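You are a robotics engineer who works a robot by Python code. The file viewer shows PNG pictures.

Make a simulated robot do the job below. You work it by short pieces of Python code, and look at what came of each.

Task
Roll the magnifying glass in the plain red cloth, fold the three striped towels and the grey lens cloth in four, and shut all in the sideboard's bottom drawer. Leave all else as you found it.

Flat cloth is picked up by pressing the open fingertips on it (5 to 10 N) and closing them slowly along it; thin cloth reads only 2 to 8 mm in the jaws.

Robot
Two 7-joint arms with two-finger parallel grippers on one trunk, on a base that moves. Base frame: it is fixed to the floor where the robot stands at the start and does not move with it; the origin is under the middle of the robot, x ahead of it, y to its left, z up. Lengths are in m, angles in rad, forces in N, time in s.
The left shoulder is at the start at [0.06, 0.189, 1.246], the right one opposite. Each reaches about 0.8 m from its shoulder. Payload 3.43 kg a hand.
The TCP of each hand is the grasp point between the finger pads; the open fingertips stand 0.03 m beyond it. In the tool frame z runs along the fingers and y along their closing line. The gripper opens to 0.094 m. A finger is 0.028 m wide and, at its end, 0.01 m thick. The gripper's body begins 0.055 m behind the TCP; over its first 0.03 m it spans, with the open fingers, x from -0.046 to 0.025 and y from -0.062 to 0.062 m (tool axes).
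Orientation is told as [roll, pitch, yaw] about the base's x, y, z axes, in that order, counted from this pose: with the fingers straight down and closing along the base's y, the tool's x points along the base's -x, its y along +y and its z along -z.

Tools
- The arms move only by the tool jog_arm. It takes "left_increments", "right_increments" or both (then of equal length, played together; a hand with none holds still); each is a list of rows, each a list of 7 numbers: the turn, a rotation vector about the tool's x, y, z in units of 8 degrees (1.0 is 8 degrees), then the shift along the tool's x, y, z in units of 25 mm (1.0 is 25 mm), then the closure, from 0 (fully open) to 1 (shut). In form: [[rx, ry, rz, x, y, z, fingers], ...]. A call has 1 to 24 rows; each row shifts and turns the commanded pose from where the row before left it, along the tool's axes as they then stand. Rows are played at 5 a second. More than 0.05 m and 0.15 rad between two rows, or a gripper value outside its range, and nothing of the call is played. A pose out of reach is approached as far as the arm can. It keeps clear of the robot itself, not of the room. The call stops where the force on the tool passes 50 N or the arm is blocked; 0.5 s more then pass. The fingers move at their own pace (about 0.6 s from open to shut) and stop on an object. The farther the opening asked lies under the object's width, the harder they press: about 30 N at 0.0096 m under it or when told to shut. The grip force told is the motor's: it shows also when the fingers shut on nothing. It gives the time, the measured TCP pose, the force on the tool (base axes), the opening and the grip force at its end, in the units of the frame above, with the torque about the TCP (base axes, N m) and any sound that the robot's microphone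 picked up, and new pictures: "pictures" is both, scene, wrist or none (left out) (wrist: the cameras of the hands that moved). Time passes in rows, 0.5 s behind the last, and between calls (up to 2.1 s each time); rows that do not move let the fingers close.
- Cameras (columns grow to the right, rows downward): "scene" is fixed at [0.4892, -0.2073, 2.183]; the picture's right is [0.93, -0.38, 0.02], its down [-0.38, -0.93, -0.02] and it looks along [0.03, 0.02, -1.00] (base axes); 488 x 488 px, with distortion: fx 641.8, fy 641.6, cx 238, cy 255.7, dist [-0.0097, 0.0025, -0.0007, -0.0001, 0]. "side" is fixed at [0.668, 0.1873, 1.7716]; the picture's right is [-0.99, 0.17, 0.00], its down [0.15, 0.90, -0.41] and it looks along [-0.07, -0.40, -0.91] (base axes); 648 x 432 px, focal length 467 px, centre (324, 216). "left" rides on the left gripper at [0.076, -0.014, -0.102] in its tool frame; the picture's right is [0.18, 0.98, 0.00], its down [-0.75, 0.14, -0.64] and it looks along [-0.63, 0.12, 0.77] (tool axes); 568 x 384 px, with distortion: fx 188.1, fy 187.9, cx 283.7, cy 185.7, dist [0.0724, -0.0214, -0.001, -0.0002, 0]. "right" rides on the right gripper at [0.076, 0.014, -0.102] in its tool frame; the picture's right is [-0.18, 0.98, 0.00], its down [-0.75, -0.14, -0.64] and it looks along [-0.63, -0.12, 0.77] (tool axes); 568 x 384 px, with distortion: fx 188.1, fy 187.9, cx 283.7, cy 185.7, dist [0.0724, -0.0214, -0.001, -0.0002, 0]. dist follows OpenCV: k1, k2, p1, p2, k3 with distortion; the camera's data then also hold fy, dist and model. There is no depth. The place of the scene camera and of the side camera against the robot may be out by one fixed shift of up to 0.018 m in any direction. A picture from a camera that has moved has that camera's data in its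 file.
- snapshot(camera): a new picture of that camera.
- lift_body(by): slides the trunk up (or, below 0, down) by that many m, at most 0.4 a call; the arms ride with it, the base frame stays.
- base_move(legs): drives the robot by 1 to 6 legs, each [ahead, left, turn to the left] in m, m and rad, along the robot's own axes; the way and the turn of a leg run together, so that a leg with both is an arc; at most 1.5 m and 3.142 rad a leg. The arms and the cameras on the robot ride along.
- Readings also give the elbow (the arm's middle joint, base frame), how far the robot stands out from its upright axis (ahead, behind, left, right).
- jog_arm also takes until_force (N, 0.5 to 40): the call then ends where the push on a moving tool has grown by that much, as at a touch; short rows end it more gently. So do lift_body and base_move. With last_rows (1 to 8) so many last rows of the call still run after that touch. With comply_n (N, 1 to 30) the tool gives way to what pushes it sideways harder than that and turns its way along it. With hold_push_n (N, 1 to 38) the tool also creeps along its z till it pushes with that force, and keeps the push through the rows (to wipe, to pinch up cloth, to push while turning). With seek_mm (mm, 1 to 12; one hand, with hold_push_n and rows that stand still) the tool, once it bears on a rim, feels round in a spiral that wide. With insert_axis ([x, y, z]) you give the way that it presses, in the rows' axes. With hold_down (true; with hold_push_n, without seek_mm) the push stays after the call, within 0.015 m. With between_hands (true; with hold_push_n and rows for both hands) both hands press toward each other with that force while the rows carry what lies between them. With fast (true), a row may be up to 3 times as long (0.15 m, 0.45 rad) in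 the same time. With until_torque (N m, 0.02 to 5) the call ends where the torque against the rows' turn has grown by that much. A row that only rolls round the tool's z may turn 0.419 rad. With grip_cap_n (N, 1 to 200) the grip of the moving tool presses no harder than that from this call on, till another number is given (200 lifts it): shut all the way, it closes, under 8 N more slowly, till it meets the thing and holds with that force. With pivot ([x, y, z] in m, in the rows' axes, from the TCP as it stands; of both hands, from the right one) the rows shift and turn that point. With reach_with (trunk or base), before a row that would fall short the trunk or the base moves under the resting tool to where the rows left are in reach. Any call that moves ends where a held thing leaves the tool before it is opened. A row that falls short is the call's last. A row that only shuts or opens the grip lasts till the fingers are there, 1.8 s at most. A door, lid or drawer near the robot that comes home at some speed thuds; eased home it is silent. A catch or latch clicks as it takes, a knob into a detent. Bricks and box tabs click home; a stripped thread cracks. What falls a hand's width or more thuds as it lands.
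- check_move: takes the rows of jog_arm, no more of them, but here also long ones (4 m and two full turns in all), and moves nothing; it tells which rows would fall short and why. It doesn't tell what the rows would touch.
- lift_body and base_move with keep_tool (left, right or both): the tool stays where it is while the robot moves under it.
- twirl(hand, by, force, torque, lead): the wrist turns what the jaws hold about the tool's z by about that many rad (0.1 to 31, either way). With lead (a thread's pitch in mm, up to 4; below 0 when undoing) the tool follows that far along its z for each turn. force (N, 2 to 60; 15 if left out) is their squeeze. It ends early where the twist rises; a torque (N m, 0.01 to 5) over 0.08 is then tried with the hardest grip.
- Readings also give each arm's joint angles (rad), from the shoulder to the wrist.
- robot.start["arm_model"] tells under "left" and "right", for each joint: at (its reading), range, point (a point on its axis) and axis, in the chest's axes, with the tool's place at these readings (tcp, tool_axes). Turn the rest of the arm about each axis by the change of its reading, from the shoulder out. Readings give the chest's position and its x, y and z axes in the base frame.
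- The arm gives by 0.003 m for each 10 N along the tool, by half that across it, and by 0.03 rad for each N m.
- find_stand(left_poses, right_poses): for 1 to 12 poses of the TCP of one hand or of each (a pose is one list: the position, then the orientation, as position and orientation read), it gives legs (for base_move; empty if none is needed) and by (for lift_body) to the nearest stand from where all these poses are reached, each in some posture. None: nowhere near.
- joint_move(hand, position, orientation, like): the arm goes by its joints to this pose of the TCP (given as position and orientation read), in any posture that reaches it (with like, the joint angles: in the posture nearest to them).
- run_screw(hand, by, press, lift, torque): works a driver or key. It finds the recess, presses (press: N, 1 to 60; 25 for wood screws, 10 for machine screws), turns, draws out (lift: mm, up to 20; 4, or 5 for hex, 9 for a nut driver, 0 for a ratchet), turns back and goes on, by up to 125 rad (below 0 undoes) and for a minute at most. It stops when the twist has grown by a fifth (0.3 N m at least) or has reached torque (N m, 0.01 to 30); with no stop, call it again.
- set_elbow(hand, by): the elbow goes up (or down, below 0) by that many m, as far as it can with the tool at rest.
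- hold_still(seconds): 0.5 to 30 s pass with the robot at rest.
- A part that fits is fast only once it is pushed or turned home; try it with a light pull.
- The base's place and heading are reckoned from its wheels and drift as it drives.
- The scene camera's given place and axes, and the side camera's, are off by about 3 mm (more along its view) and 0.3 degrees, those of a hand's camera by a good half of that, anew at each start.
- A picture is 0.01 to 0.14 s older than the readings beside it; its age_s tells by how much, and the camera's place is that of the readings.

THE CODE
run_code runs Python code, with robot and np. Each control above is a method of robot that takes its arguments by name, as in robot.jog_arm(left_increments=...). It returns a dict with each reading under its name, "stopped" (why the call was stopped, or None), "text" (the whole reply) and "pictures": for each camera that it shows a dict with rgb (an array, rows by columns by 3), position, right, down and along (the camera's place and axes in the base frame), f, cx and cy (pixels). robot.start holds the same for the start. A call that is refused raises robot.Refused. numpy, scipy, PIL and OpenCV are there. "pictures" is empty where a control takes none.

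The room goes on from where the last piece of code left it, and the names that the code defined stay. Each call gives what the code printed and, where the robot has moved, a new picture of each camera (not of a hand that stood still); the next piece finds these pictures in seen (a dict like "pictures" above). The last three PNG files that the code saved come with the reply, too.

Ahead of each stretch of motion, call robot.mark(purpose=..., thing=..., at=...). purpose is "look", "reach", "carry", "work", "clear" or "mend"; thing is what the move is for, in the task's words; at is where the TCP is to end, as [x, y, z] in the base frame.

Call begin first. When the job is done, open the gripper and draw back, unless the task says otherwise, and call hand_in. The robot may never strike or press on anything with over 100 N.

Request:
begin()

```text
The code runs in /workdir/runs/start0.
time: 0.0
left_position: [0.4123, 0.004, 0.9874]
left_orientation: [0.005, 0.009, 0.0]
left_force: [0.0, 0.0, 0.0]
left_wrist_torque: [0.0, 0.0, 0.0]
left_finger_gap: 0.0941
left_gripper_force: 0.1
left_joint angles: [-0.483, 0.654, 0.379, 1.667, 0.0, 0.449, 0.483]
left_elbow: [0.2821, 0.0719, 1.4231]
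right_position: [0.2936, -0.2896, 0.9748]
right_orientation: [0.003, 0.007, 0.004]
right_force: [0.0, 0.0, 0.0]
right_wrist_torque: [0.0, 0.0, 0.0]
right_finger_gap: 0.0941
right_gripper_force: 0.0
right_joint angles: [0.407, 0.244, 0.819, 1.986, 0.0, 0.099, -0.41]
right_elbow: [0.238, -0.2651, 1.4471]
trunk travel left (down, up): [-0.818, 0.172]
robot x, y, heading: [-0.0014, 0.0005, 0.002]
stands out: [0.47, 0.23, 0.28, 0.35]
chest position: [0.002, -0.0014, 1.2456]
chest axes: [[1.0, 0.0, -0.0015], [0.0, 1.0, 0.0009], [0.0015, -0.0009, 1.0]]
at 0 s; pictures: scene, right, left, side
```

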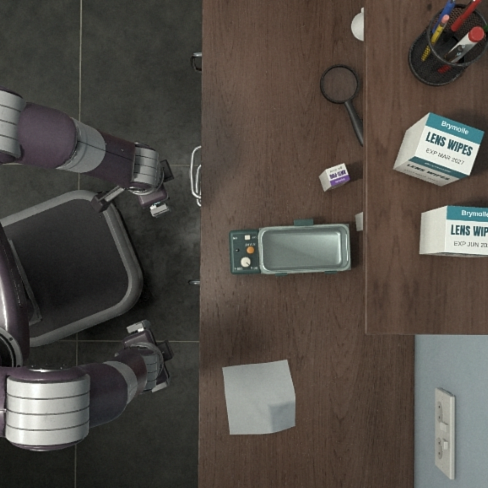

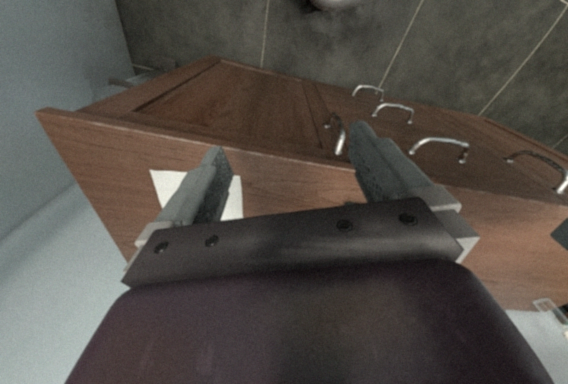

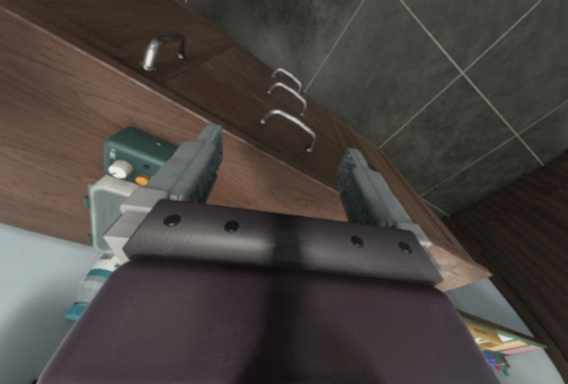

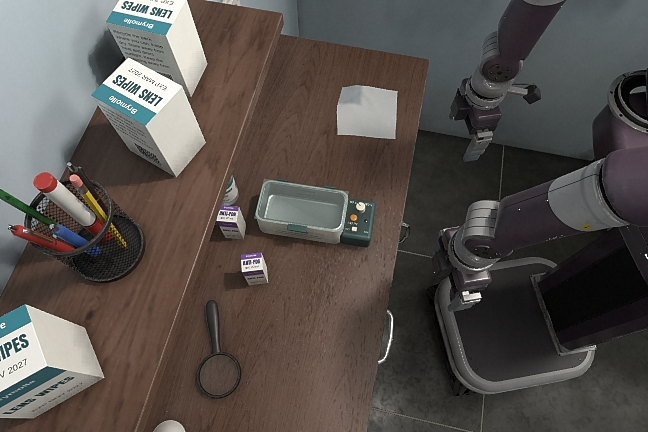

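```python
import numpy as np, cv2
from PIL import Image
print(robot.start.keys())
for k,v in robot.start['pictures'].items():
    print(k,{a:(b if a!='rgb' else b.shape) for a,b in v.items()})
print(robot.start['arm_model'])
print([m for m in dir(robot) if not m.startswith('_')])
def up(p,name,s=2,box=None):
    im=Image.fromarray(p['rgb'] if isinstance(p,dict) else p)
    if box: im=im.crop(box)
    im=im.resize((int(im.width*s),int(im.height*s)),Image.LANCZOS); im.save(name)
P=robot.start['pictures']
up(P['scene'],'a.png',2.5);up(P['side'],'b.png',2);up(P['left'],'c.png',2)
```

```text
dict_keys(['stopped', 'text', 'time', 'left_position', 'left_orientation', 'left_force', 'left_wrist_torque', 'left_finger_gap', 'left_gripper_force', 'left_joint angles', 'left_elbow', 'right_position', 'right_orientation', 'right_force', 'right_wrist_torque', 'right_finger_gap', 'right_gripper_force', 'right_joint angles', 'right_elbow', 'trunk travel left (down, up)', 'robot x, y, heading', 'stands out', 'chest position', 'chest axes', 'pictures', 'arm_model'])
scene {'position': array([ 0.4892, -0.2073,  2.183 ]), 'right': array([ 0.9254, -0.3787,  0.0172]), 'down': array([-0.3783, -0.9254, -0.0244]), 'along': array([ 0.0252,  0.0161, -0.9996]), 'f': 641.8, 'cx': 238.0, 'cy': 255.7, 'fy': 641.6, 'dist': array([-0.0097,  0.0025, -0.0007, -0.0001,  0.    ]), 'model': 'radial', 'age_s': 0.106, 'rgb': (488, 488, 3)}
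right {'position': array([ 0.2171, -0.2755,  1.0769]), 'right': array([0.183 , 0.9831, 0.0017]), 'down': array([ 0.7575, -0.1422,  0.6372]), 'along': array([ 0.6267, -0.1153, -0.7707]), 'f': 188.1, 'cx': 283.7, 'cy': 185.7, 'fy': 187.9, 'dist': array([ 0.0724, -0.0214, -0.001 , -0.0002,  0.    ]), 'model': 'radial', 'age_s': 0.107, 'rgb': (384, 568, 3)}
left {'position': array([ 0.3362, -0.0115,  1.0909]), 'right': array([-0.1829,  0.9831,  0.0055]), 'down': array([0.7585, 0.1376, 0.637 ]), 'along': array([ 0.6255,  0.1207, -0.7708]), 'f': 188.1, 'cx': 283.7, 'cy': 185.7, 'fy': 187.9, 'dist': array([ 0.0724, -0.0214, -0.001 , -0.0002,  0.    ]), 'model': 'radial', 'age_s': 0.1, 'rgb': (384, 568, 3)}
side {'position': array([0.668 , 0.1873, 1.7716]), 'right': array([-0.986,  0.167,  0.   ]), 'down': array([ 0.1526,  0.9012, -0.4056]), 'along': array([-0.0677, -0.3999, -0.914 ]), 'f': 467.1, 'cx': 324.0, 'cy': 216.0, 'age_s': 0.081, 'rgb': (432, 648, 3)}
{'left': {'at': [-0.48346, 0.6552, 0.37839, 1.66731, 0.0, 0.44838, 0.48415], 'range': [[-2.25147, 2.25147], [-0.31416, 2.70526], [-0.45379, 1.65806], [0.03491, 2.56563], [-2.86234, 2.86234], [-2.00713, 0.95993], [-3.00197, 3.00197]], 'point': [[0.0583, 0.1899, -0.0997], [0.0582, 0.19, 0.0003], [0.1437, 0.1452, 0.1264], [0.2801, 0.0736, 0.1781], [0.3406, 0.0418, 0.1147], [0.4103, 0.0051, -0.0515], [0.41, 0.0053, -0.1215]], 'axis': [[-0.0015, 0.0009, 1.0], [0.4648, 0.8854, -0.0002], [0.4648, 0.8854, -0.0002], [0.4648, 0.8854, -0.0002], [-0.3791, 0.1991, 0.9037], [0.4648, 0.8854, -0.0001], [0.0052, -0.0026, 1.0]], 'slides': [False, False, False, False, False, False, False], 'tcp': [0.4093, 0.0057, -0.2565], 'tool_axes': [[-1.0, -0.0007, 0.0052], [-0.0006, 1.0, 0.0026], [-0.0052, 0.0026, -1.0]]}, 'right': {'at': [0.40614, 0.24452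, 0.81786, 1.98601, 0.00052, 0.09879, -0.40945], 'range': [[-2.25147, 2.25147], [-0.31416, 2.70526], [-0.45379, 1.65806], [0.03491, 2.56563], [-2.86234, 2.86234], [-2.00713, 0.95993], [-3.00197, 3.00197]], 'point': [[0.0583, -0.1878, -0.0993], [0.0582, -0.1877, 0.0007], [0.0933, -0.2027, 0.1548], [0.2361, -0.2641, 0.202], [0.2754, -0.281, 0.1191], [0.2914, -0.288, -0.064], [0.2911, -0.2879, -0.134]], 'axis': [[0.0015, -0.0009, -1.0], [0.3951, 0.9186, -0.0003], [0.3951, 0.9186, -0.0003], [0.3951, 0.9186, -0.0003], [0.087, -0.0377, -0.9955], [0.3955, 0.9185, -0.0002], [-0.0036, 0.0013, -1.0]], 'slides': [False, False, False, False, False, False, False], 'tcp': [0.2906, -0.2877, -0.269], 'tool_axes': [[-1.0, -0.0028, 0.0036], [-0.0028, 1.0, 0.0013], [-0.0036, 0.0013, -1.0]]}}
['Refused', 'start']
at 0 s; pictures: a.png, b.png, c.png
```

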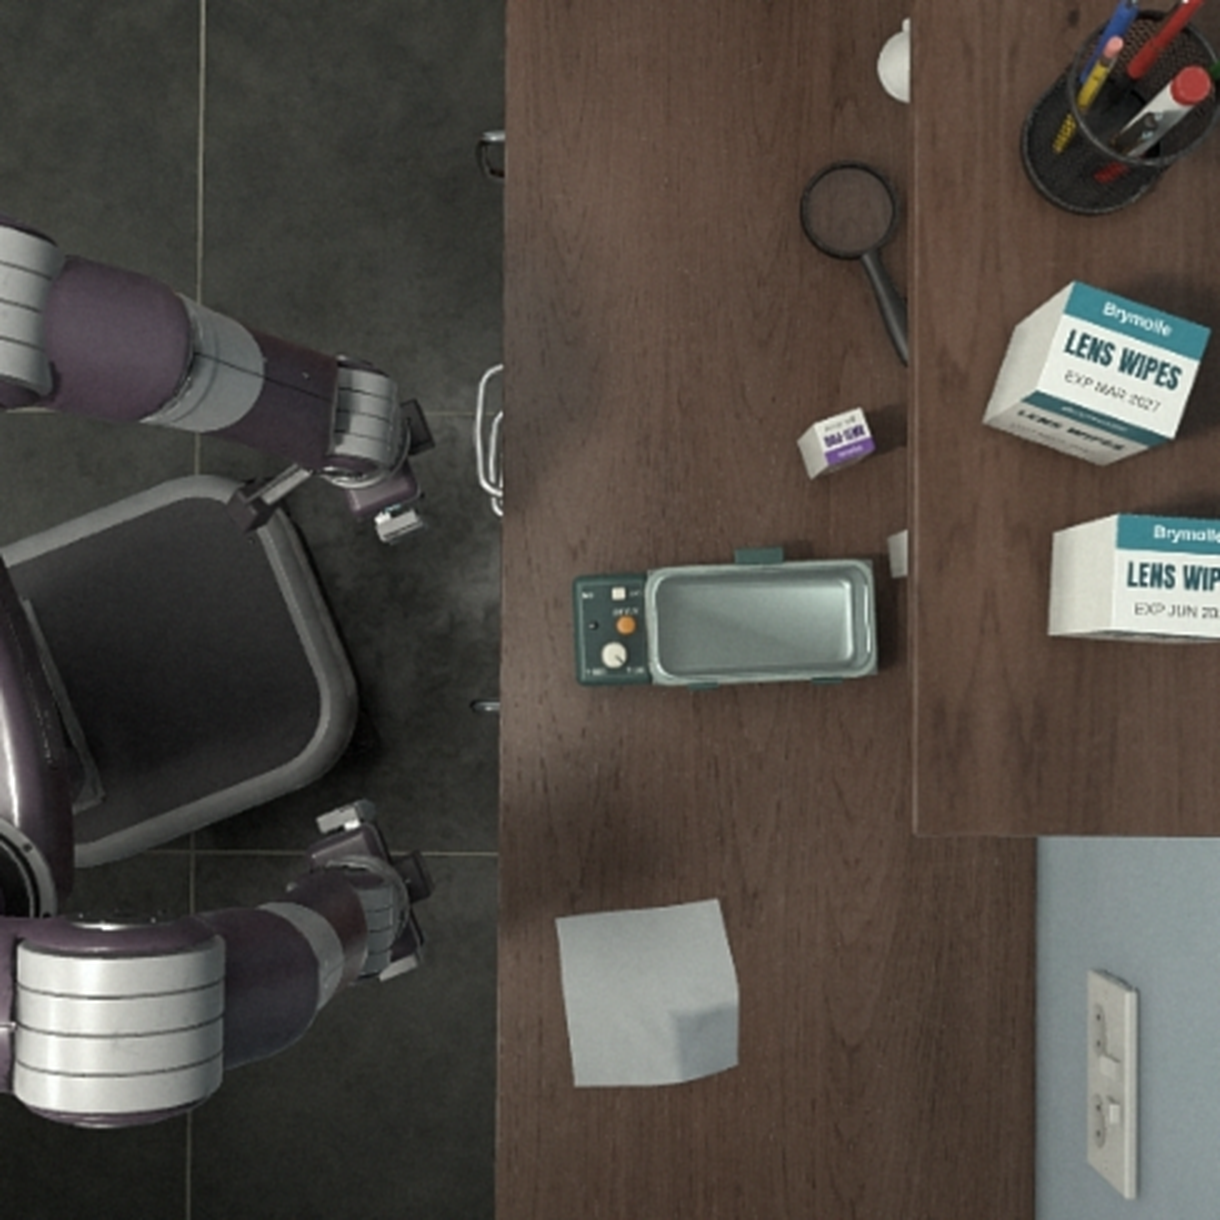

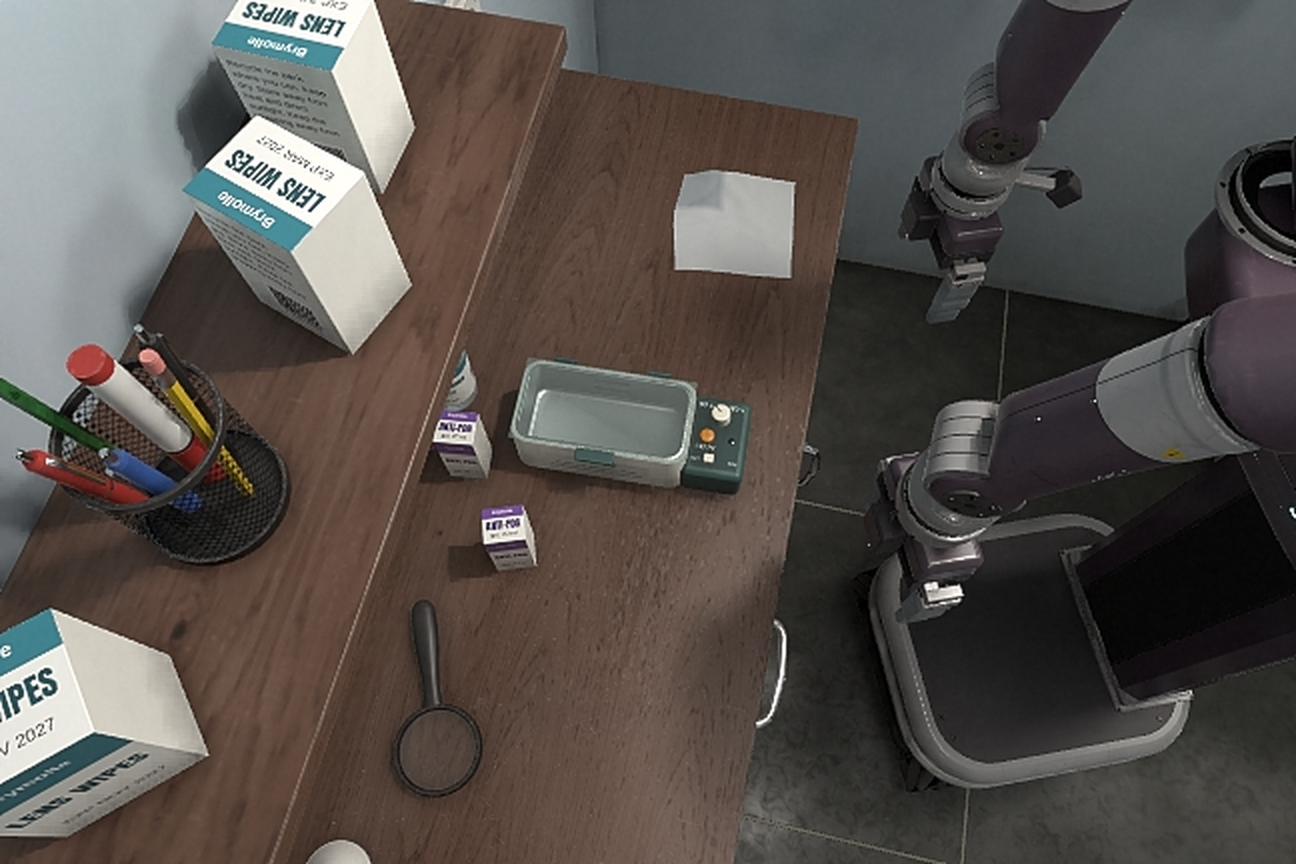

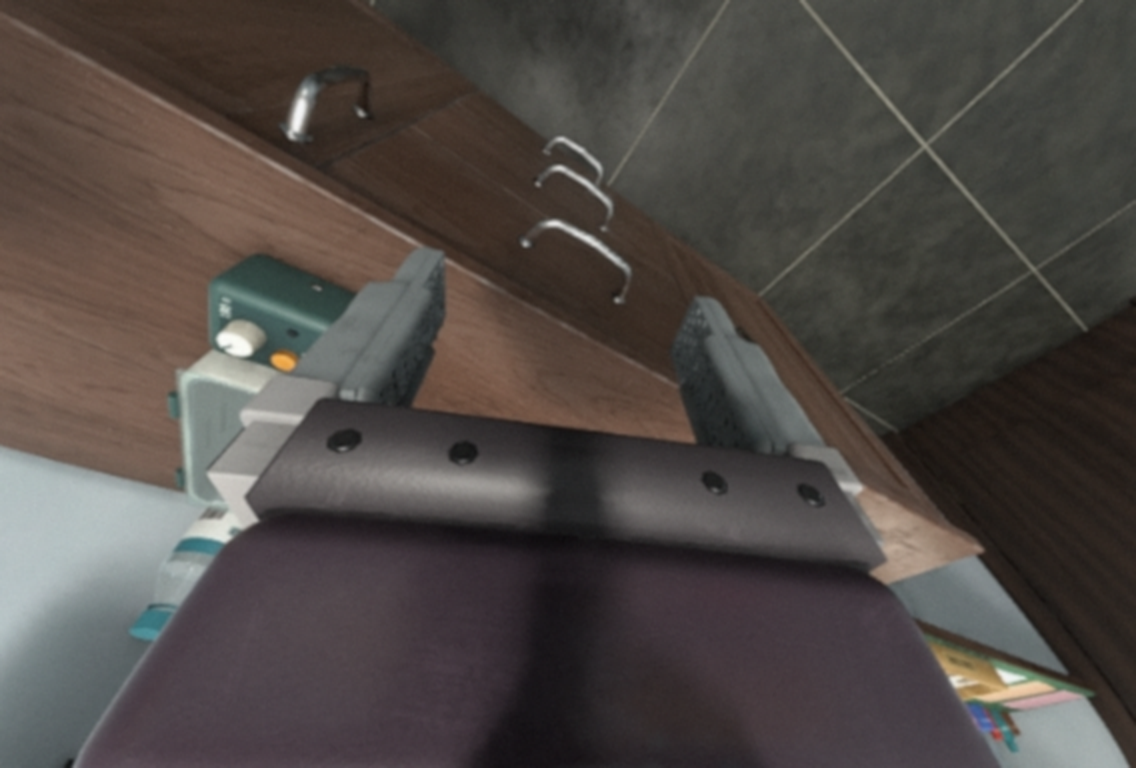

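```python
from scipy.spatial.transform import Rotation as Rot
def ray(p,u,v):
    K=np.array([[p['f'],0,p['cx']],[0,p.get('fy',p['f']),p['cy']],[0,0,1.]])
    d=np.array(p.get('dist',np.zeros(5)),float)
    x,y=cv2.undistortPointsIter(np.array([[[u,v]]],float),K,d,None,None,(3,100,1e-9))[0,0]
    r=x*np.array(p['right'])+y*np.array(p['down'])+np.array(p['along'])
    return np.array(p['position']),r/np.linalg.norm(r)
def onz(p,u,v,z):
    o,r=ray(p,u,v); return o+r*(z-o[2])/r[2]
def proj(p,X):
    X=np.atleast_2d(X)-p['position']
    c=np.stack([X@p['right'],X@p['down'],X@p['along']],1)
    K=np.array([[p['f'],0,p['cx']],[0,p.get('fy',p['f']),p['cy']],[0,0,1.]])
    return cv2.projectPoints(c,np.zeros(3),np.zeros(3),K,np.array(p.get('dist',np.zeros(5)),float))[0][:,0]
def tri(*obs):
    A=np.zeros((3,3));b=np.zeros(3);L=[]
    for p,u,v in obs:
        o,r=ray(p,u,v);M=np.eye(3)-np.outer(r,r);A+=M;b+=M@o;L.append((o,M))
    X=np.linalg.solve(A,b)
    return X,[round(float(np.linalg.norm(M@(X-o))),4) for o,M in L]
np.set_printoptions(precision=4,suppress=True)
S,D,Lc,Rc=P['scene'],P['side'],P['left'],P['right']
def s(u,v,k): return ((u+.5)/k-.5,(v+.5)/k-.5)
for a,b in [((557,917),(792,277)),((575,1086),(795,182)),((719,900),(675,269)),((738,1065),(685,175)),((849,210),(437,750)),((626,625),(707,435)),((914,835),(564,26))]:
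    print(tri((S,*s(*a,2.5)),(D,*s(*b,2))))
up(P['right'],'a.png',2.5)
up(P['left'],'b.png',5,(400,200,568,384))
```

```text
(array([ 0.4038, -0.3851,  0.8492]), [0.0026, 0.0026])
(array([ 0.3658, -0.5216,  0.8445]), [0.001, 0.001])
(array([ 0.5343, -0.4254,  0.8385]), [0.0019, 0.0019])
(array([ 0.4972, -0.5584,  0.8403]), [0.0014, 0.0014])
(array([0.8549, 0.0702, 0.8419]), [0.0037, 0.0037])
(array([ 0.5466, -0.1837,  0.8964]), [0.0022, 0.0022])
(array([ 0.6378, -0.3644,  1.2677]), [0.0006, 0.0006])
at 0 s; pictures: a.png, b.png
```

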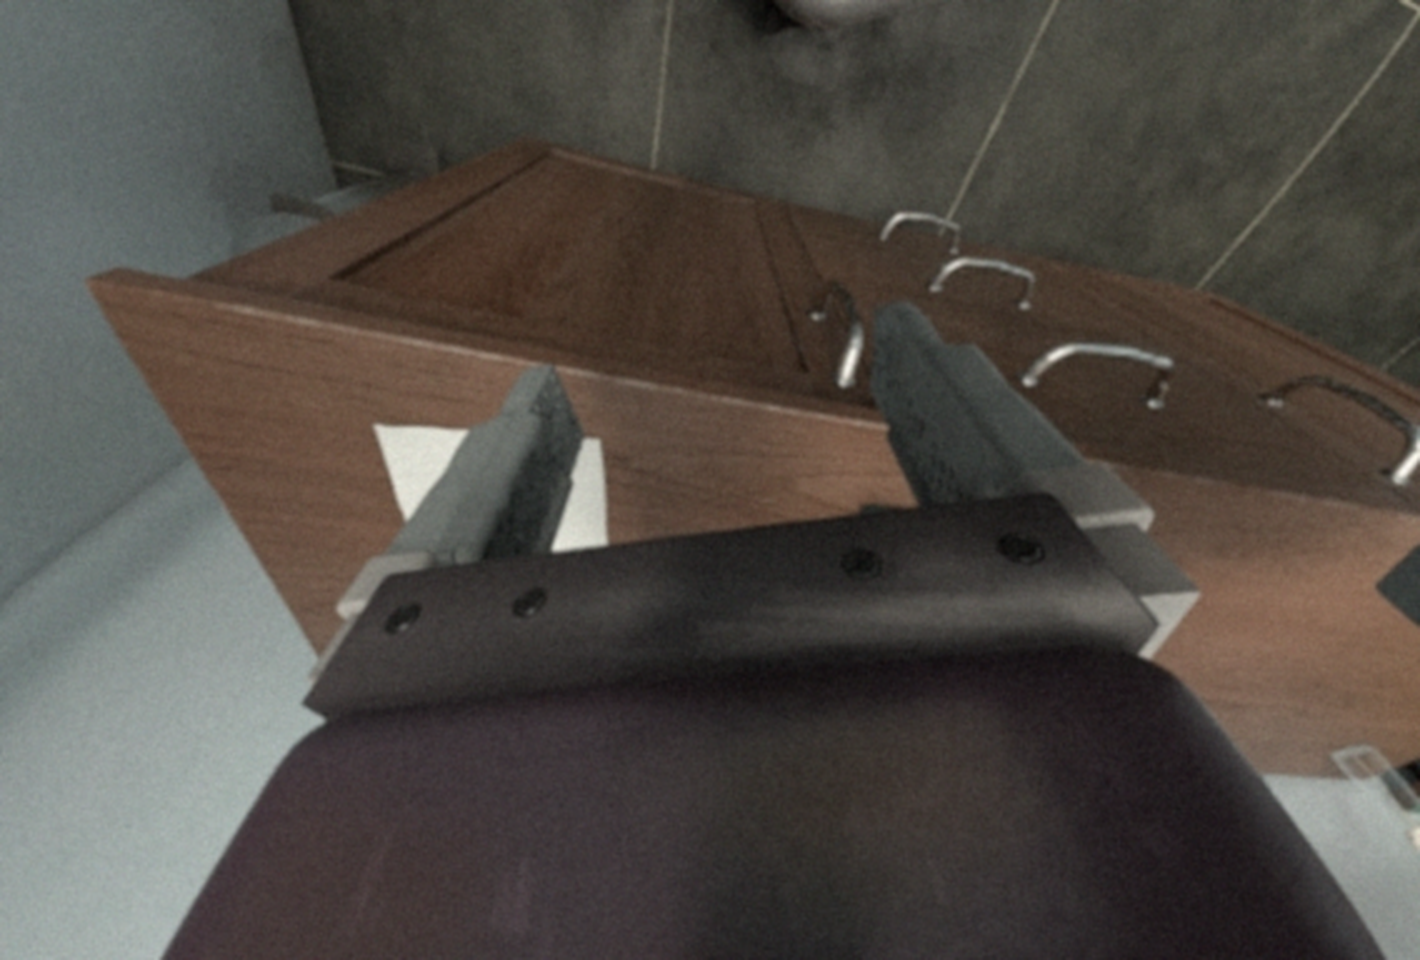

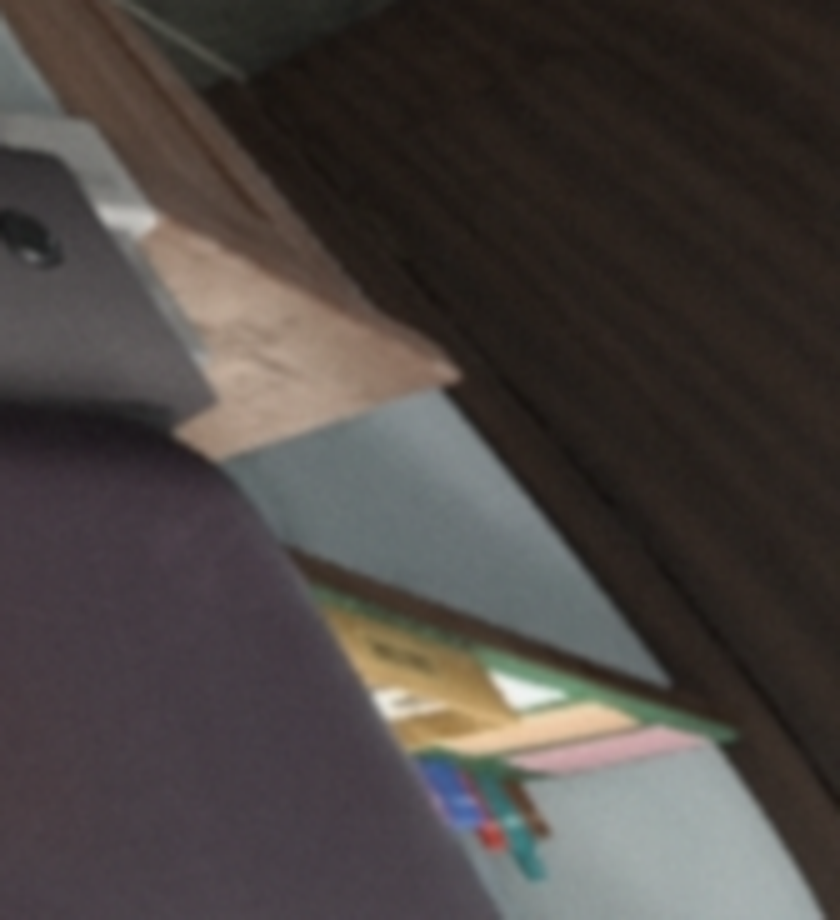

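```python
z0=0.84
e1=onz(S,*s(507,0,2.5),z0);e2=onz(S,*s(494,1219,2.5),z0)
print(e1,e2,np.arctan2(*(e1-e2)[[0,1]]))
th=-np.arctan2(*(e1-e2)[[0,1]])
A=np.array([np.cos(th),np.sin(th),0]);B=np.array([-np.sin(th),np.cos(th),0]);Z=np.array([0,0,1.])
W=np.stack([A,B,Z])
def w(X): return W@X
print('front',w(e1),w(e2))
print('back',w(onz(S,*s(1036,900,2.5),z0)))
print('right corner',w(onz(D,*s(858,119,2),z0)), w(onz(Rc,*s(90,283,2.5),z0)))
print('left corner',w(onz(Lc,*s(982,550,2),z0)))
print('floor wall right',w(onz(D,*s(840,260,2),0)),w(onz(D,*s(1180,318,2),0)))
print('floor left dark',w(onz(Lc,*s(895,432,2),0)),w(onz(Lc,*s(1135,305,2),0)))
print('shelf',w(np.array([0.6378,-0.3644,1.2677])))
print('glass',w(np.array([0.8549,0.0702,0.8419])))
for a,b in [((1029,381),(526,243)),((1156,403),(619,299)),((935,288),(538,184)),((1025,305),(605,227)),((884,238),(547,151)),((954,250),(598,183)),((846,383),(297,134)),((817,314),(364,113))]:
    X,e=tri((Rc,*s(*a,2.5)),(Lc,*s(*b,2)));print(w(X),e)
```

```text
[0.6587 0.3437 0.84  ] [ 0.2625 -0.5992  0.84  ] 0.39774907899904843
front [0.4741 0.572  0.84  ] [ 0.4741 -0.4507  0.84  ]
back [ 0.9256 -0.1834  0.84  ]
right corner [ 0.4763 -0.4604  0.84  ] [ 0.4512 -0.4376  0.84  ]
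left corner [0.4444 0.8608 0.84  ]
floor wall right [ 0.3984 -0.8479 -0.    ] [-0.3503 -0.8675  0.    ]
floor left dark [0.5928 1.9439 0.    ] [-0.1381  1.9705  0.    ]
shelf [ 0.7292 -0.0889  1.2677]
glass [0.761  0.3959 0.8419]
[0.4667 0.1688 0.6814] [0.0015, 0.0015]
[0.4639 0.2953 0.6834] [0.0014, 0.0014]
[0.4654 0.1687 0.4401] [0.0024, 0.0024]
[0.4614 0.296  0.4406] [0.0007, 0.0007]
[0.4643 0.1724 0.1898] [0.0003, 0.0003]
[0.4544 0.293  0.202 ] [0.0025, 0.0025]
[ 0.4698 -0.0227  0.7435] [0.0003, 0.0003]
[ 0.4688 -0.0241  0.6119] [0.0016, 0.0016]
at 0 s; pictures: none, as the robot has not moved
```

```python
from scipy.spatial.transform import Slerp
R0=np.diag([-1.,1,-1])
def Rof(o): return Rot.from_euler('xyz',o).as_matrix()@R0
def oof(R): return Rot.from_matrix(R@R0).as_euler('xyz')
last=robot.start
grip={'left':0.,'right':0.}
def pose(h,r=None):
    r=r or last
    return np.array(r[h+'_position'],float),Rof(r[h+'_orientation'])
def rows_from(poses,p,R):
    rows=[]
    for q,Q,g in poses:
        rows.append([*(Rot.from_matrix(R.T@Q).as_rotvec()/np.radians(8)),*(R.T@(q-p)/0.025),float(np.clip(g,0,1))]);p,R=q,Q
    return [[float(x) for x in r] for r in rows]
def sample(p,R,g,wps,step=0.04,rstep=0.13,n=None,rnd=0.0):
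    # dense path through waypoints, corners rounded, resampled evenly
    pts=[(p,R,g)]+list(wps);Ps=[];Rs=[];Gs=[]
    for (a,Ra,ga),(b,Rb,gb) in zip(pts[:-1],pts[1:]):
        rv=Rot.from_matrix(Ra.T@Rb).as_rotvec()
        m=max(2,int(60*max(np.linalg.norm(b-a)/step,np.linalg.norm(rv)/rstep,abs(gb-ga)*2)))
        for t in np.linspace(0,1,m,endpoint=False):
            Ps.append(a+t*(b-a));Rs.append(Ra@Rot.from_rotvec(rv*t).as_matrix());Gs.append(ga+t*(gb-ga))
    Ps.append(pts[-1][0]);Rs.append(pts[-1][1]);Gs.append(pts[-1][2])
    Ps=np.array(Ps);N=len(Ps)
    if rnd>0:
        k=int(60*rnd/step);C=np.vstack([np.zeros(3),np.cumsum(Ps,0)]);Q=Ps.copy()
        for i in range(N):
            kk=min(k,i,N-1-i);Q[i]=(C[i+kk+1]-C[i-kk])/(2*kk+1)
        Ps=Q
    if n is None: n=max(1,int(np.ceil((N-1)/60-1e-6)))
    idx=np.round(np.linspace(0,N-1,n+1)).astype(int)[1:]
    return [(Ps[i],Rs[i],Gs[i]) for i in idx]
def show(r,hs=('left','right')):
    print('t',r['time'],'stopped',r['stopped'],'base',r.get('robot x, y, heading'),'chest z',r['chest position'][2])
    for h in hs: print(' ',h,'W',w(np.array(r[h+'_position'])),'o',np.array(r[h+'_orientation']),'F',r[h+'_force'],'gap',r[h+'_finger_gap'],'gf',r[h+'_gripper_force'])
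    for l in r['text'].split('\n'):
        if any(k in l.lower() for k in('sound','short','heard','thud','click','blocked','left the')): print('  !',l)
def plan(h,wps,**k):
    p,R=pose(h);return rows_from(sample(p,R,grip[h],wps,**k),p,R)
def play(left=None,right=None,quiet=False,**kw):
    global last
    n=max(len(left or []),len(right or []));m=int(np.ceil(n/24));cuts=np.linspace(0,n,m+1).round().astype(int)
    pic=kw.pop('pictures',None)
    for i,(a,b) in enumerate(zip(cuts[:-1],cuts[1:])):
        k=dict(kw)
        if left:k['left_increments']=left[a:b]
        if right:k['right_increments']=right[a:b]
        if pic and i==m-1:k['pictures']=pic
        last=robot.jog_arm(**k)
        if left:grip['left']=left[b-1][6]
        if right:grip['right']=right[b-1][6]
        if last['stopped']:break
    if not quiet: show(last,[h for h,x in(('left',left),('right',right)) if x])
    return last
def go(h,wps,step=0.04,rstep=0.13,n=None,rnd=0.0,**kw):
    return play(**{h:plan(h,wps,step=step,rstep=rstep,n=n,rnd=rnd)},**kw)
def chk(h,wps,**k):
    r=robot.check_move(**{h+'_increments':plan(h,wps,**k)[:24]});print(r['text'])
rad=np.radians
wp1=[(np.array([0.36,0.45,1.28]),Rof([0,rad(-38),rad(60)]),0)]
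chk('left',wp1)
robot.mark(purpose='look',thing='striped towels and red cloth',at=wp1[0][0].tolist())
r=go('left',wp1,pictures='wrist')
look1=r['pictures']['left']
up(look1['rgb'][::-1,::-1],'a.png',2.5)
```

```text
every row is in reach
t 4.0 stopped None base [-0.0014, 0.0005, 0.002] chest z 1.2455
  left W [0.1554 0.5545 1.2802] o [-0.007 -0.661  1.051] F [-0.5, 0.1, 0.5] gap 0.0941 gf 0.1
at 4 s; pictures: scene, left, side, a.png
```

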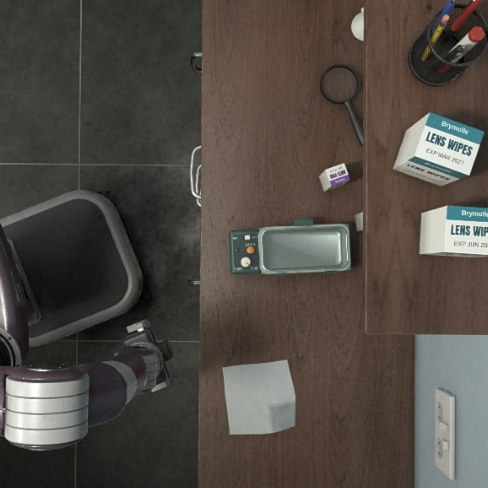

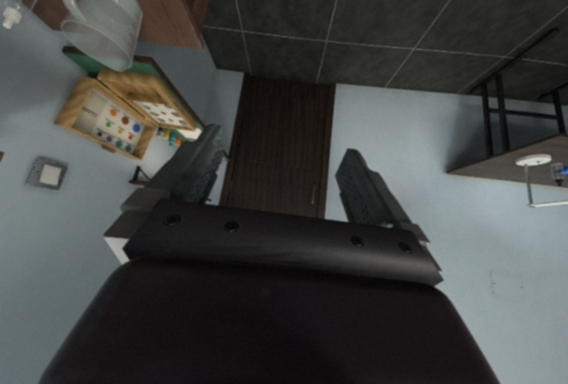

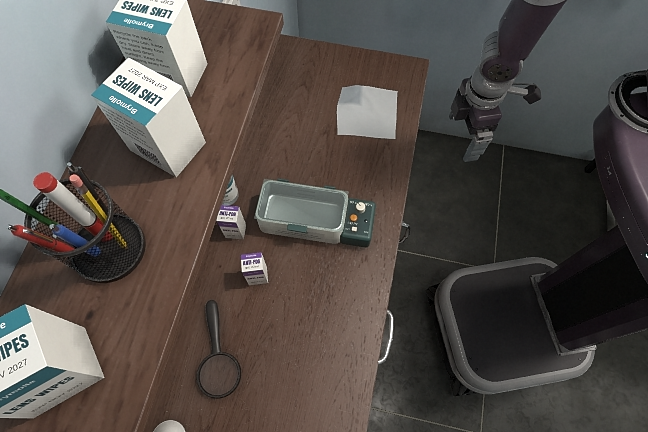

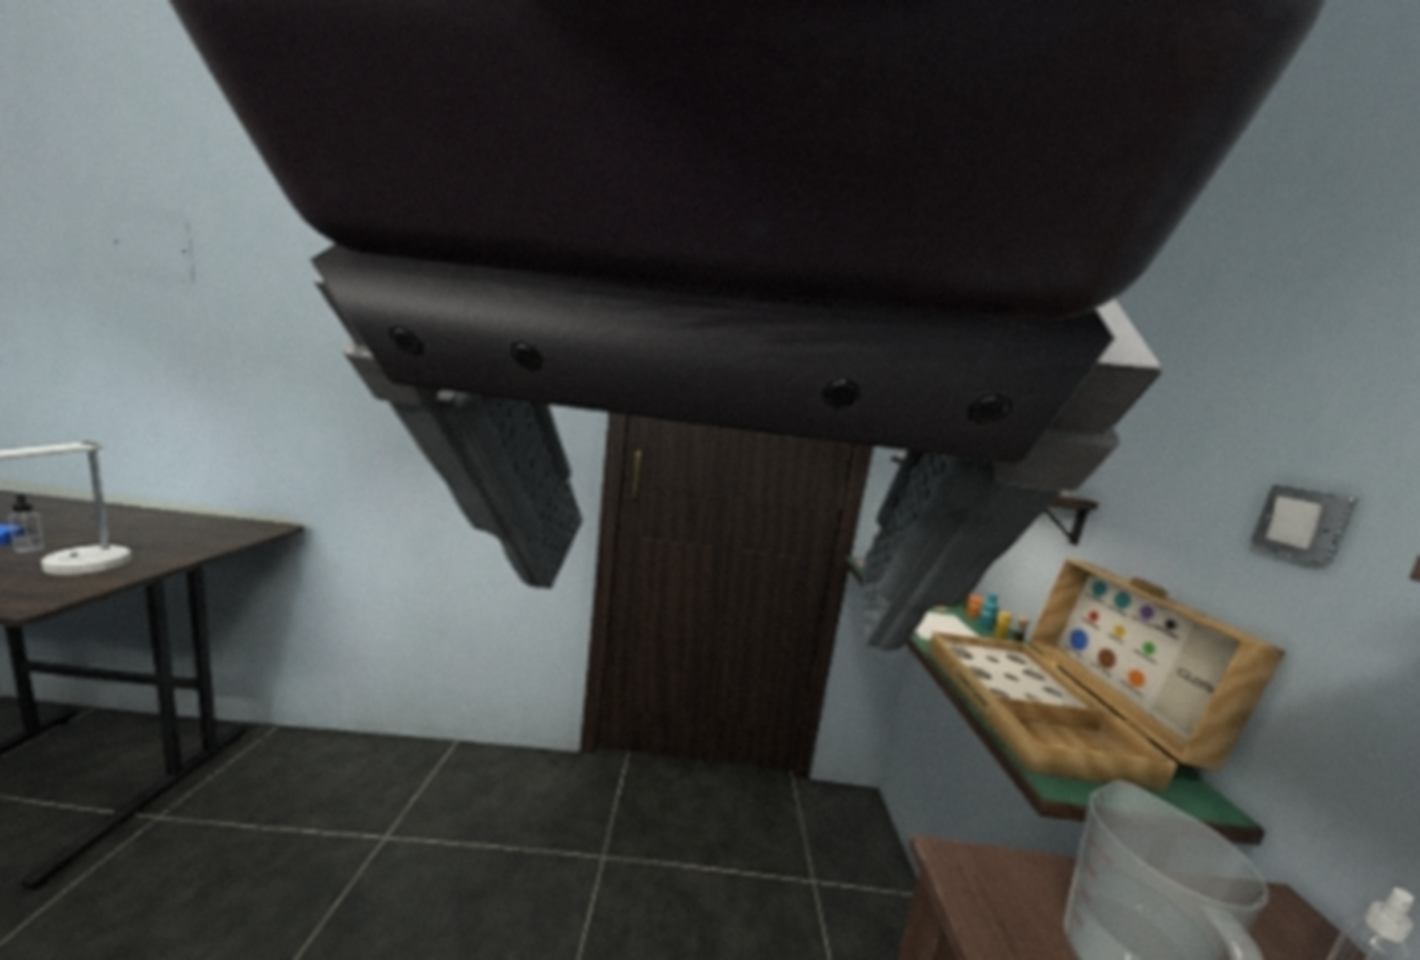

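```python
wp=[(np.array([0.15,0.6,1.33]),Rof([0,rad(-42),rad(100)]),0),(np.array([-0.12,0.58,1.36]),Rof([0,rad(-45),rad(138)]),0)]
chk('left',wp,rnd=0.1)
robot.mark(purpose='look',thing='striped towels and red cloth',at=wp[-1][0].tolist())
r=go('left',wp,rnd=0.1,pictures='wrist')
look2=r['pictures']['left']
up(look2['rgb'][::-1,::-1],'a.png',2.5)
```

```text
every row is in reach
t 7.4 stopped None base [-0.0014, 0.0005, 0.002] chest z 1.2456
  left W [-0.3352  0.4878  1.3611] o [-0.003 -0.786  2.408] F [0.1, -0.5, 0.0] gap 0.0941 gf 0.0
at 7 s; pictures: scene, left, side, a.png
```

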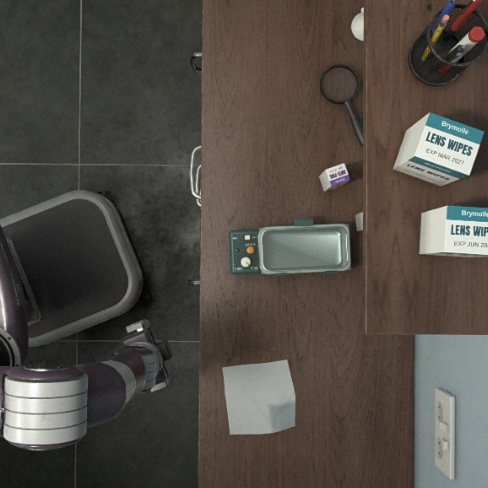

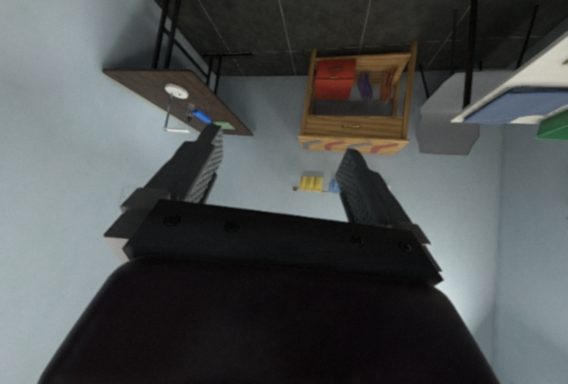

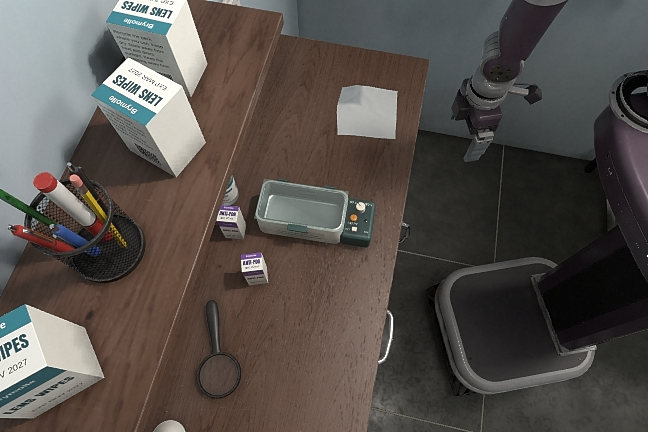

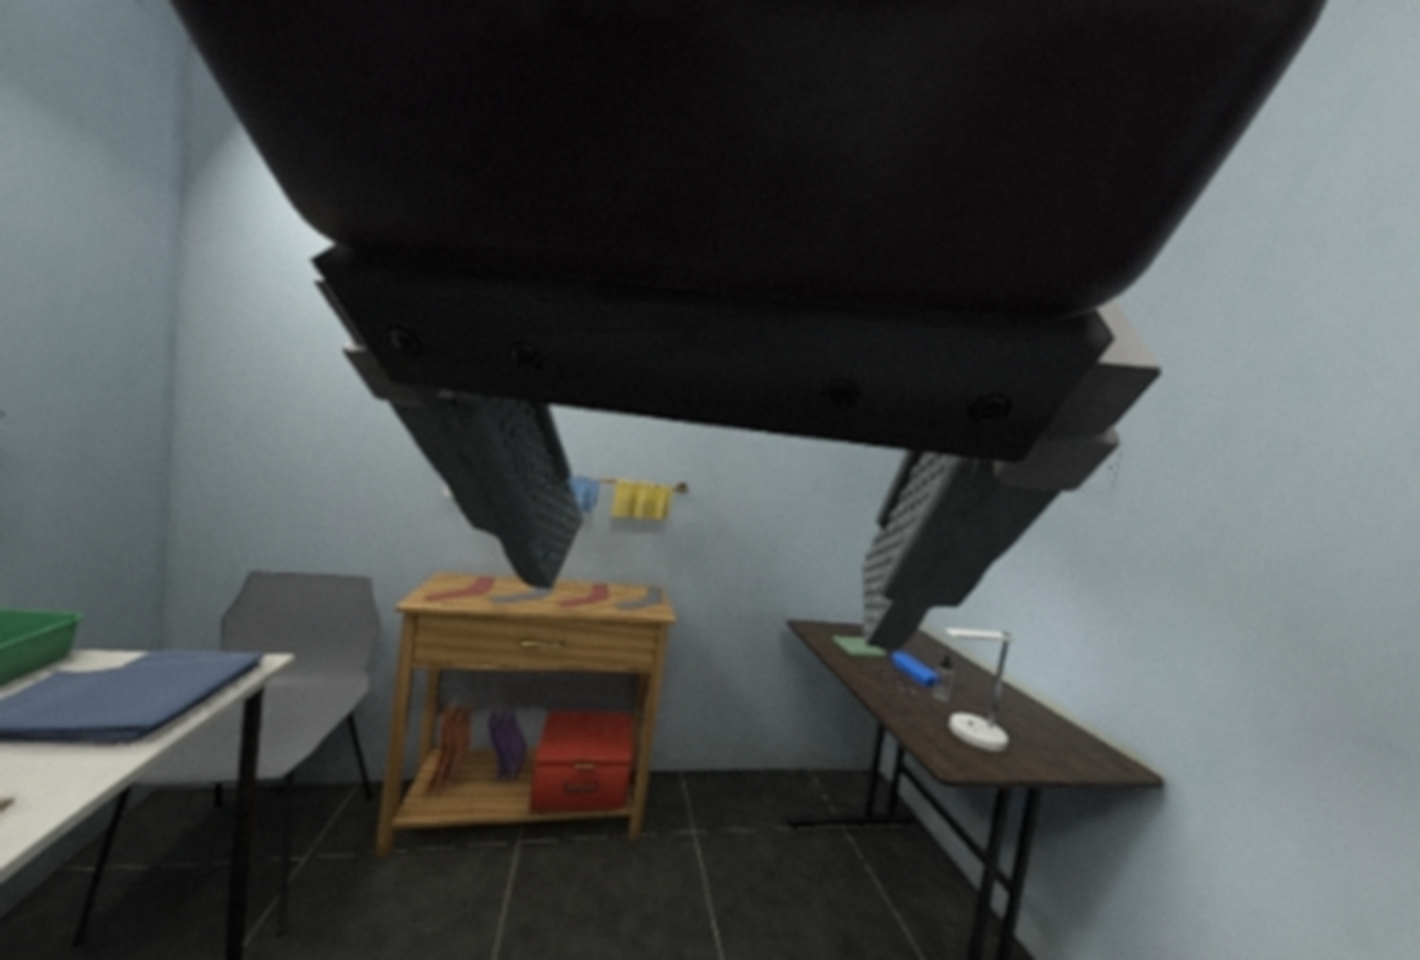

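```python
up(look2['rgb'][::-1,::-1],'a.png',6,(140,170,300,340))
up(look2['rgb'][::-1,::-1],'b.png',6,(300,230,480,330))
def f2(u,v,k=2.5): # flipped enlarged -> pixel
    return 567-((u+.5)/k-.5),383-((v+.5)/k-.5)
for nm,uv,z in [('white corner',(293,655),0.75),('white edge',(0,870),0.75),('stand leg',(385,852),0),('stand leg',(636,838),0),('wall',(720,770),0),('dark tab',(940,783),0.75),('dark tab',(788,622),0.75),('dark tab',(1162,780),0.75)]:
    print(nm,w(onz(look2,*f2(*uv),z)))
print(last['left_joint angles'])
wp=[(np.array([-0.33,0.45,1.38]),Rof([0,rad(-28),rad(188)]),0)]
chk('left',wp)
```

```text
white corner [-1.5186 -0.2139  0.75  ]
white edge [-0.9184 -0.207   0.75  ]
stand leg [-1.7718 -0.0632  0.    ]
stand leg [-1.7598  0.7106  0.    ]
wall [-2.084   1.0901  0.    ]
dark tab [-1.0273  1.2135  0.75  ]
dark tab [-1.8792  1.2124  0.75  ]
dark tab [-1.0406  1.8087  0.75  ]
[1.815, -0.127, 0.253, 1.758, -0.672, 0.681, 0.998]
left hand would fall short: row 6, 7, 8 (row 6: joint 6 at its end (1 is at the shoulder); short by 0.031 m and 0.122 rad; no clear posture reaches the last pose from here; it does with the base -0.1 m ahead and 0.0 to the left; it does with the tool turned by [-0.384, 0.314, 0.175] rad about the base axes; with reach_with the robot looks for a place from which the rows are in reach)
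at 7 s; pictures: scene, side, a.png, b.png
```

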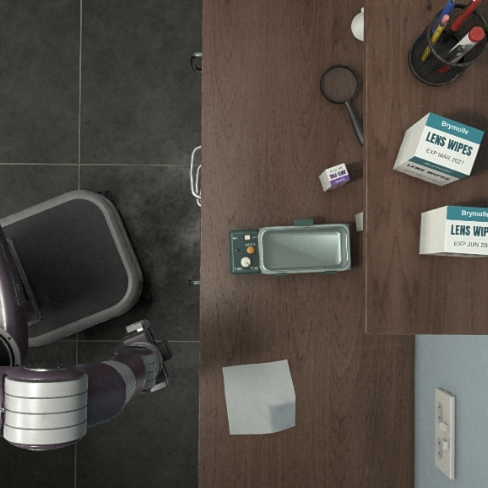

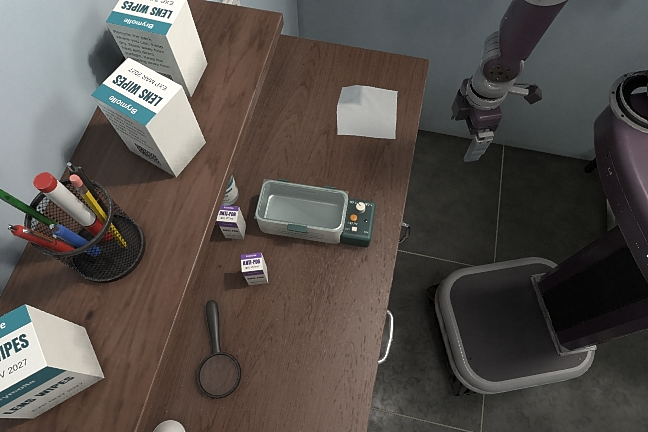

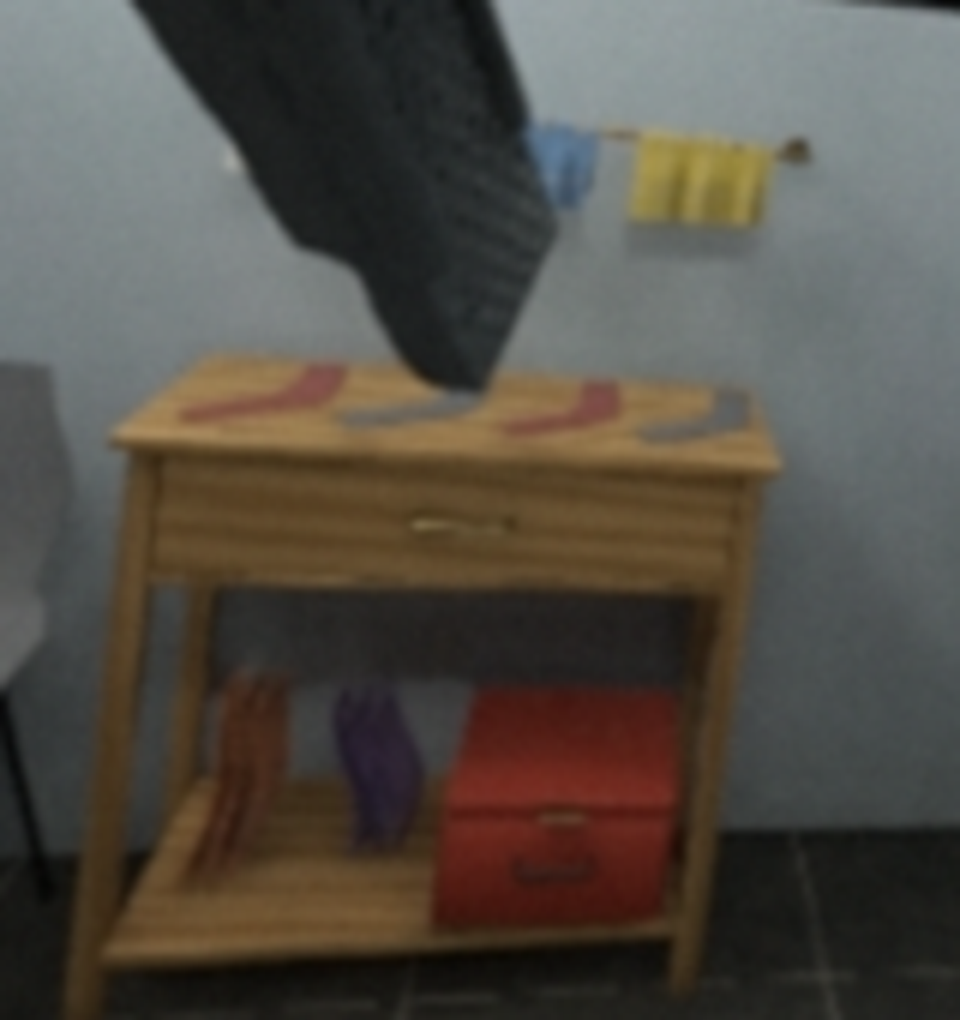

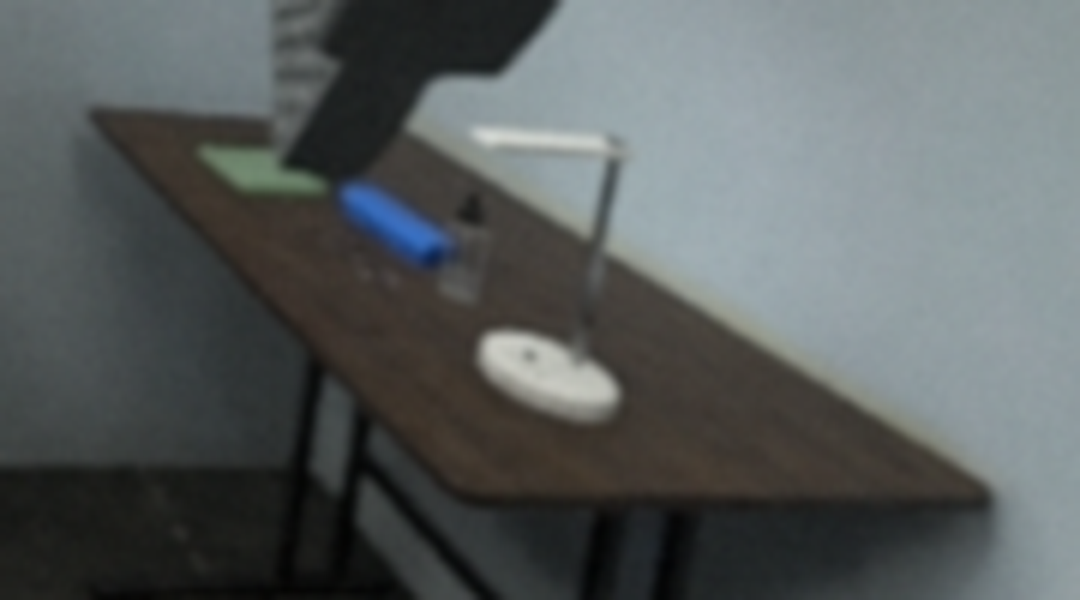

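```python
for pos,o in [([-0.33,0.5,1.38],[0,-20,200]),([-0.33,0.5,1.38],[25,-22,195]),([-0.33,0.5,1.4],[20,-25,190])]:
    wp=[(np.array(pos),Rof(rad(o)),0)]
    print(pos,o,wp[0][1][:,2]);chk('left',wp)
    wp=[(np.array(pos),Rof(rad(np.array(o)*[-1,1,1])),0)]
    print(' neg',wp[0][1][:,2]);chk('left',wp)
```

```text
[-0.33, 0.5, 1.38] [0, -20, 200] [-0.3214 -0.117  -0.9397]
left hand would fall short: row 4, 5, 6, 7, 8, 9 (row 4: joint 6 at its end (1 is at the shoulder); short by 0.005 m and 0.035 rad; no clear posture reaches the last pose from here; it does with the base -0.1 m ahead and 0.0 to the left; it does with the tool turned by [-0.087, 0.244, 0.0] rad about the base axes; with reach_with the robot looks for a place from which the rows are in reach)
 neg [-0.3214 -0.117  -0.9397]
left hand would fall short: row 4, 5, 6, 7, 8, 9 (row 4: joint 6 at its end (1 is at the shoulder); short by 0.005 m and 0.035 rad; no clear posture reaches the last pose from here; it does with the base -0.1 m ahead and 0.0 to the left; it does with the tool turned by [-0.087, 0.244, 0.0] rad about the base axes; with reach_with the robot looks for a place from which the rows are in reach)
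[-0.33, 0.5, 1.38] [25, -22, 195] [-0.2186 -0.4961 -0.8403]
left hand would fall short: row 3, 4, 5, 6, 7, 8, 9, 10, 11 (row 3: joint 6 at its end (1 is at the shoulder); short by 0.006 m and 0.035 rad; no clear posture reaches the last pose from here; it does with the base -0.071 m ahead and 0.071 to the left; it does with the tool turned by [0.192, 0.401, -0.279] rad about the base axes; with reach_with the robot looks for a place from which the rows are in reach)
 neg [-0.4373  0.3203 -0.8403]
left hand would fall short: row 6, 7, 8 (row 6: joint 1 at its end (1 is at the shoulder); short by 0.02 m and 0.07 rad; no clear posture reaches the last pose from here; it does with the base -0.1 m ahead and 0.0 to the left; it does with the tool turned by [-0.367, 0.244, 0.279] rad about the base axes; with reach_with the robot looks for a place from which the rows are in reach)
[-0.33, 0.5, 1.4] [20, -25, 190] [-0.3317 -0.4058 -0.8517]
left hand would fall short: row 3, 4, 5, 6, 7, 8, 9, 10 (row 3: joint 6 at its end (1 is at the shoulder); short by 0.006 m and 0.035 rad; the last pose is in reach with the trunk moved by 0.15 m; with reach_with the robot looks for a place from which the rows are in reach)
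 neg [-0.4505  0.2679 -0.8517]
left hand would fall short: row 5, 6, 7 (row 5: joint 1 at its end (1 is at the shoulder); short by 0.006 m and 0.017 rad; no clear posture reaches the last pose from here; it does with the base -0.1 m ahead and 0.0 to the left and the trunk moved by 0.15; it does with the tool turned by [-0.332, 0.297, 0.279] rad about the base axes; with reach_with the robot looks for a place from which the rows are in reach)
at 7 s; pictures: scene, side
```

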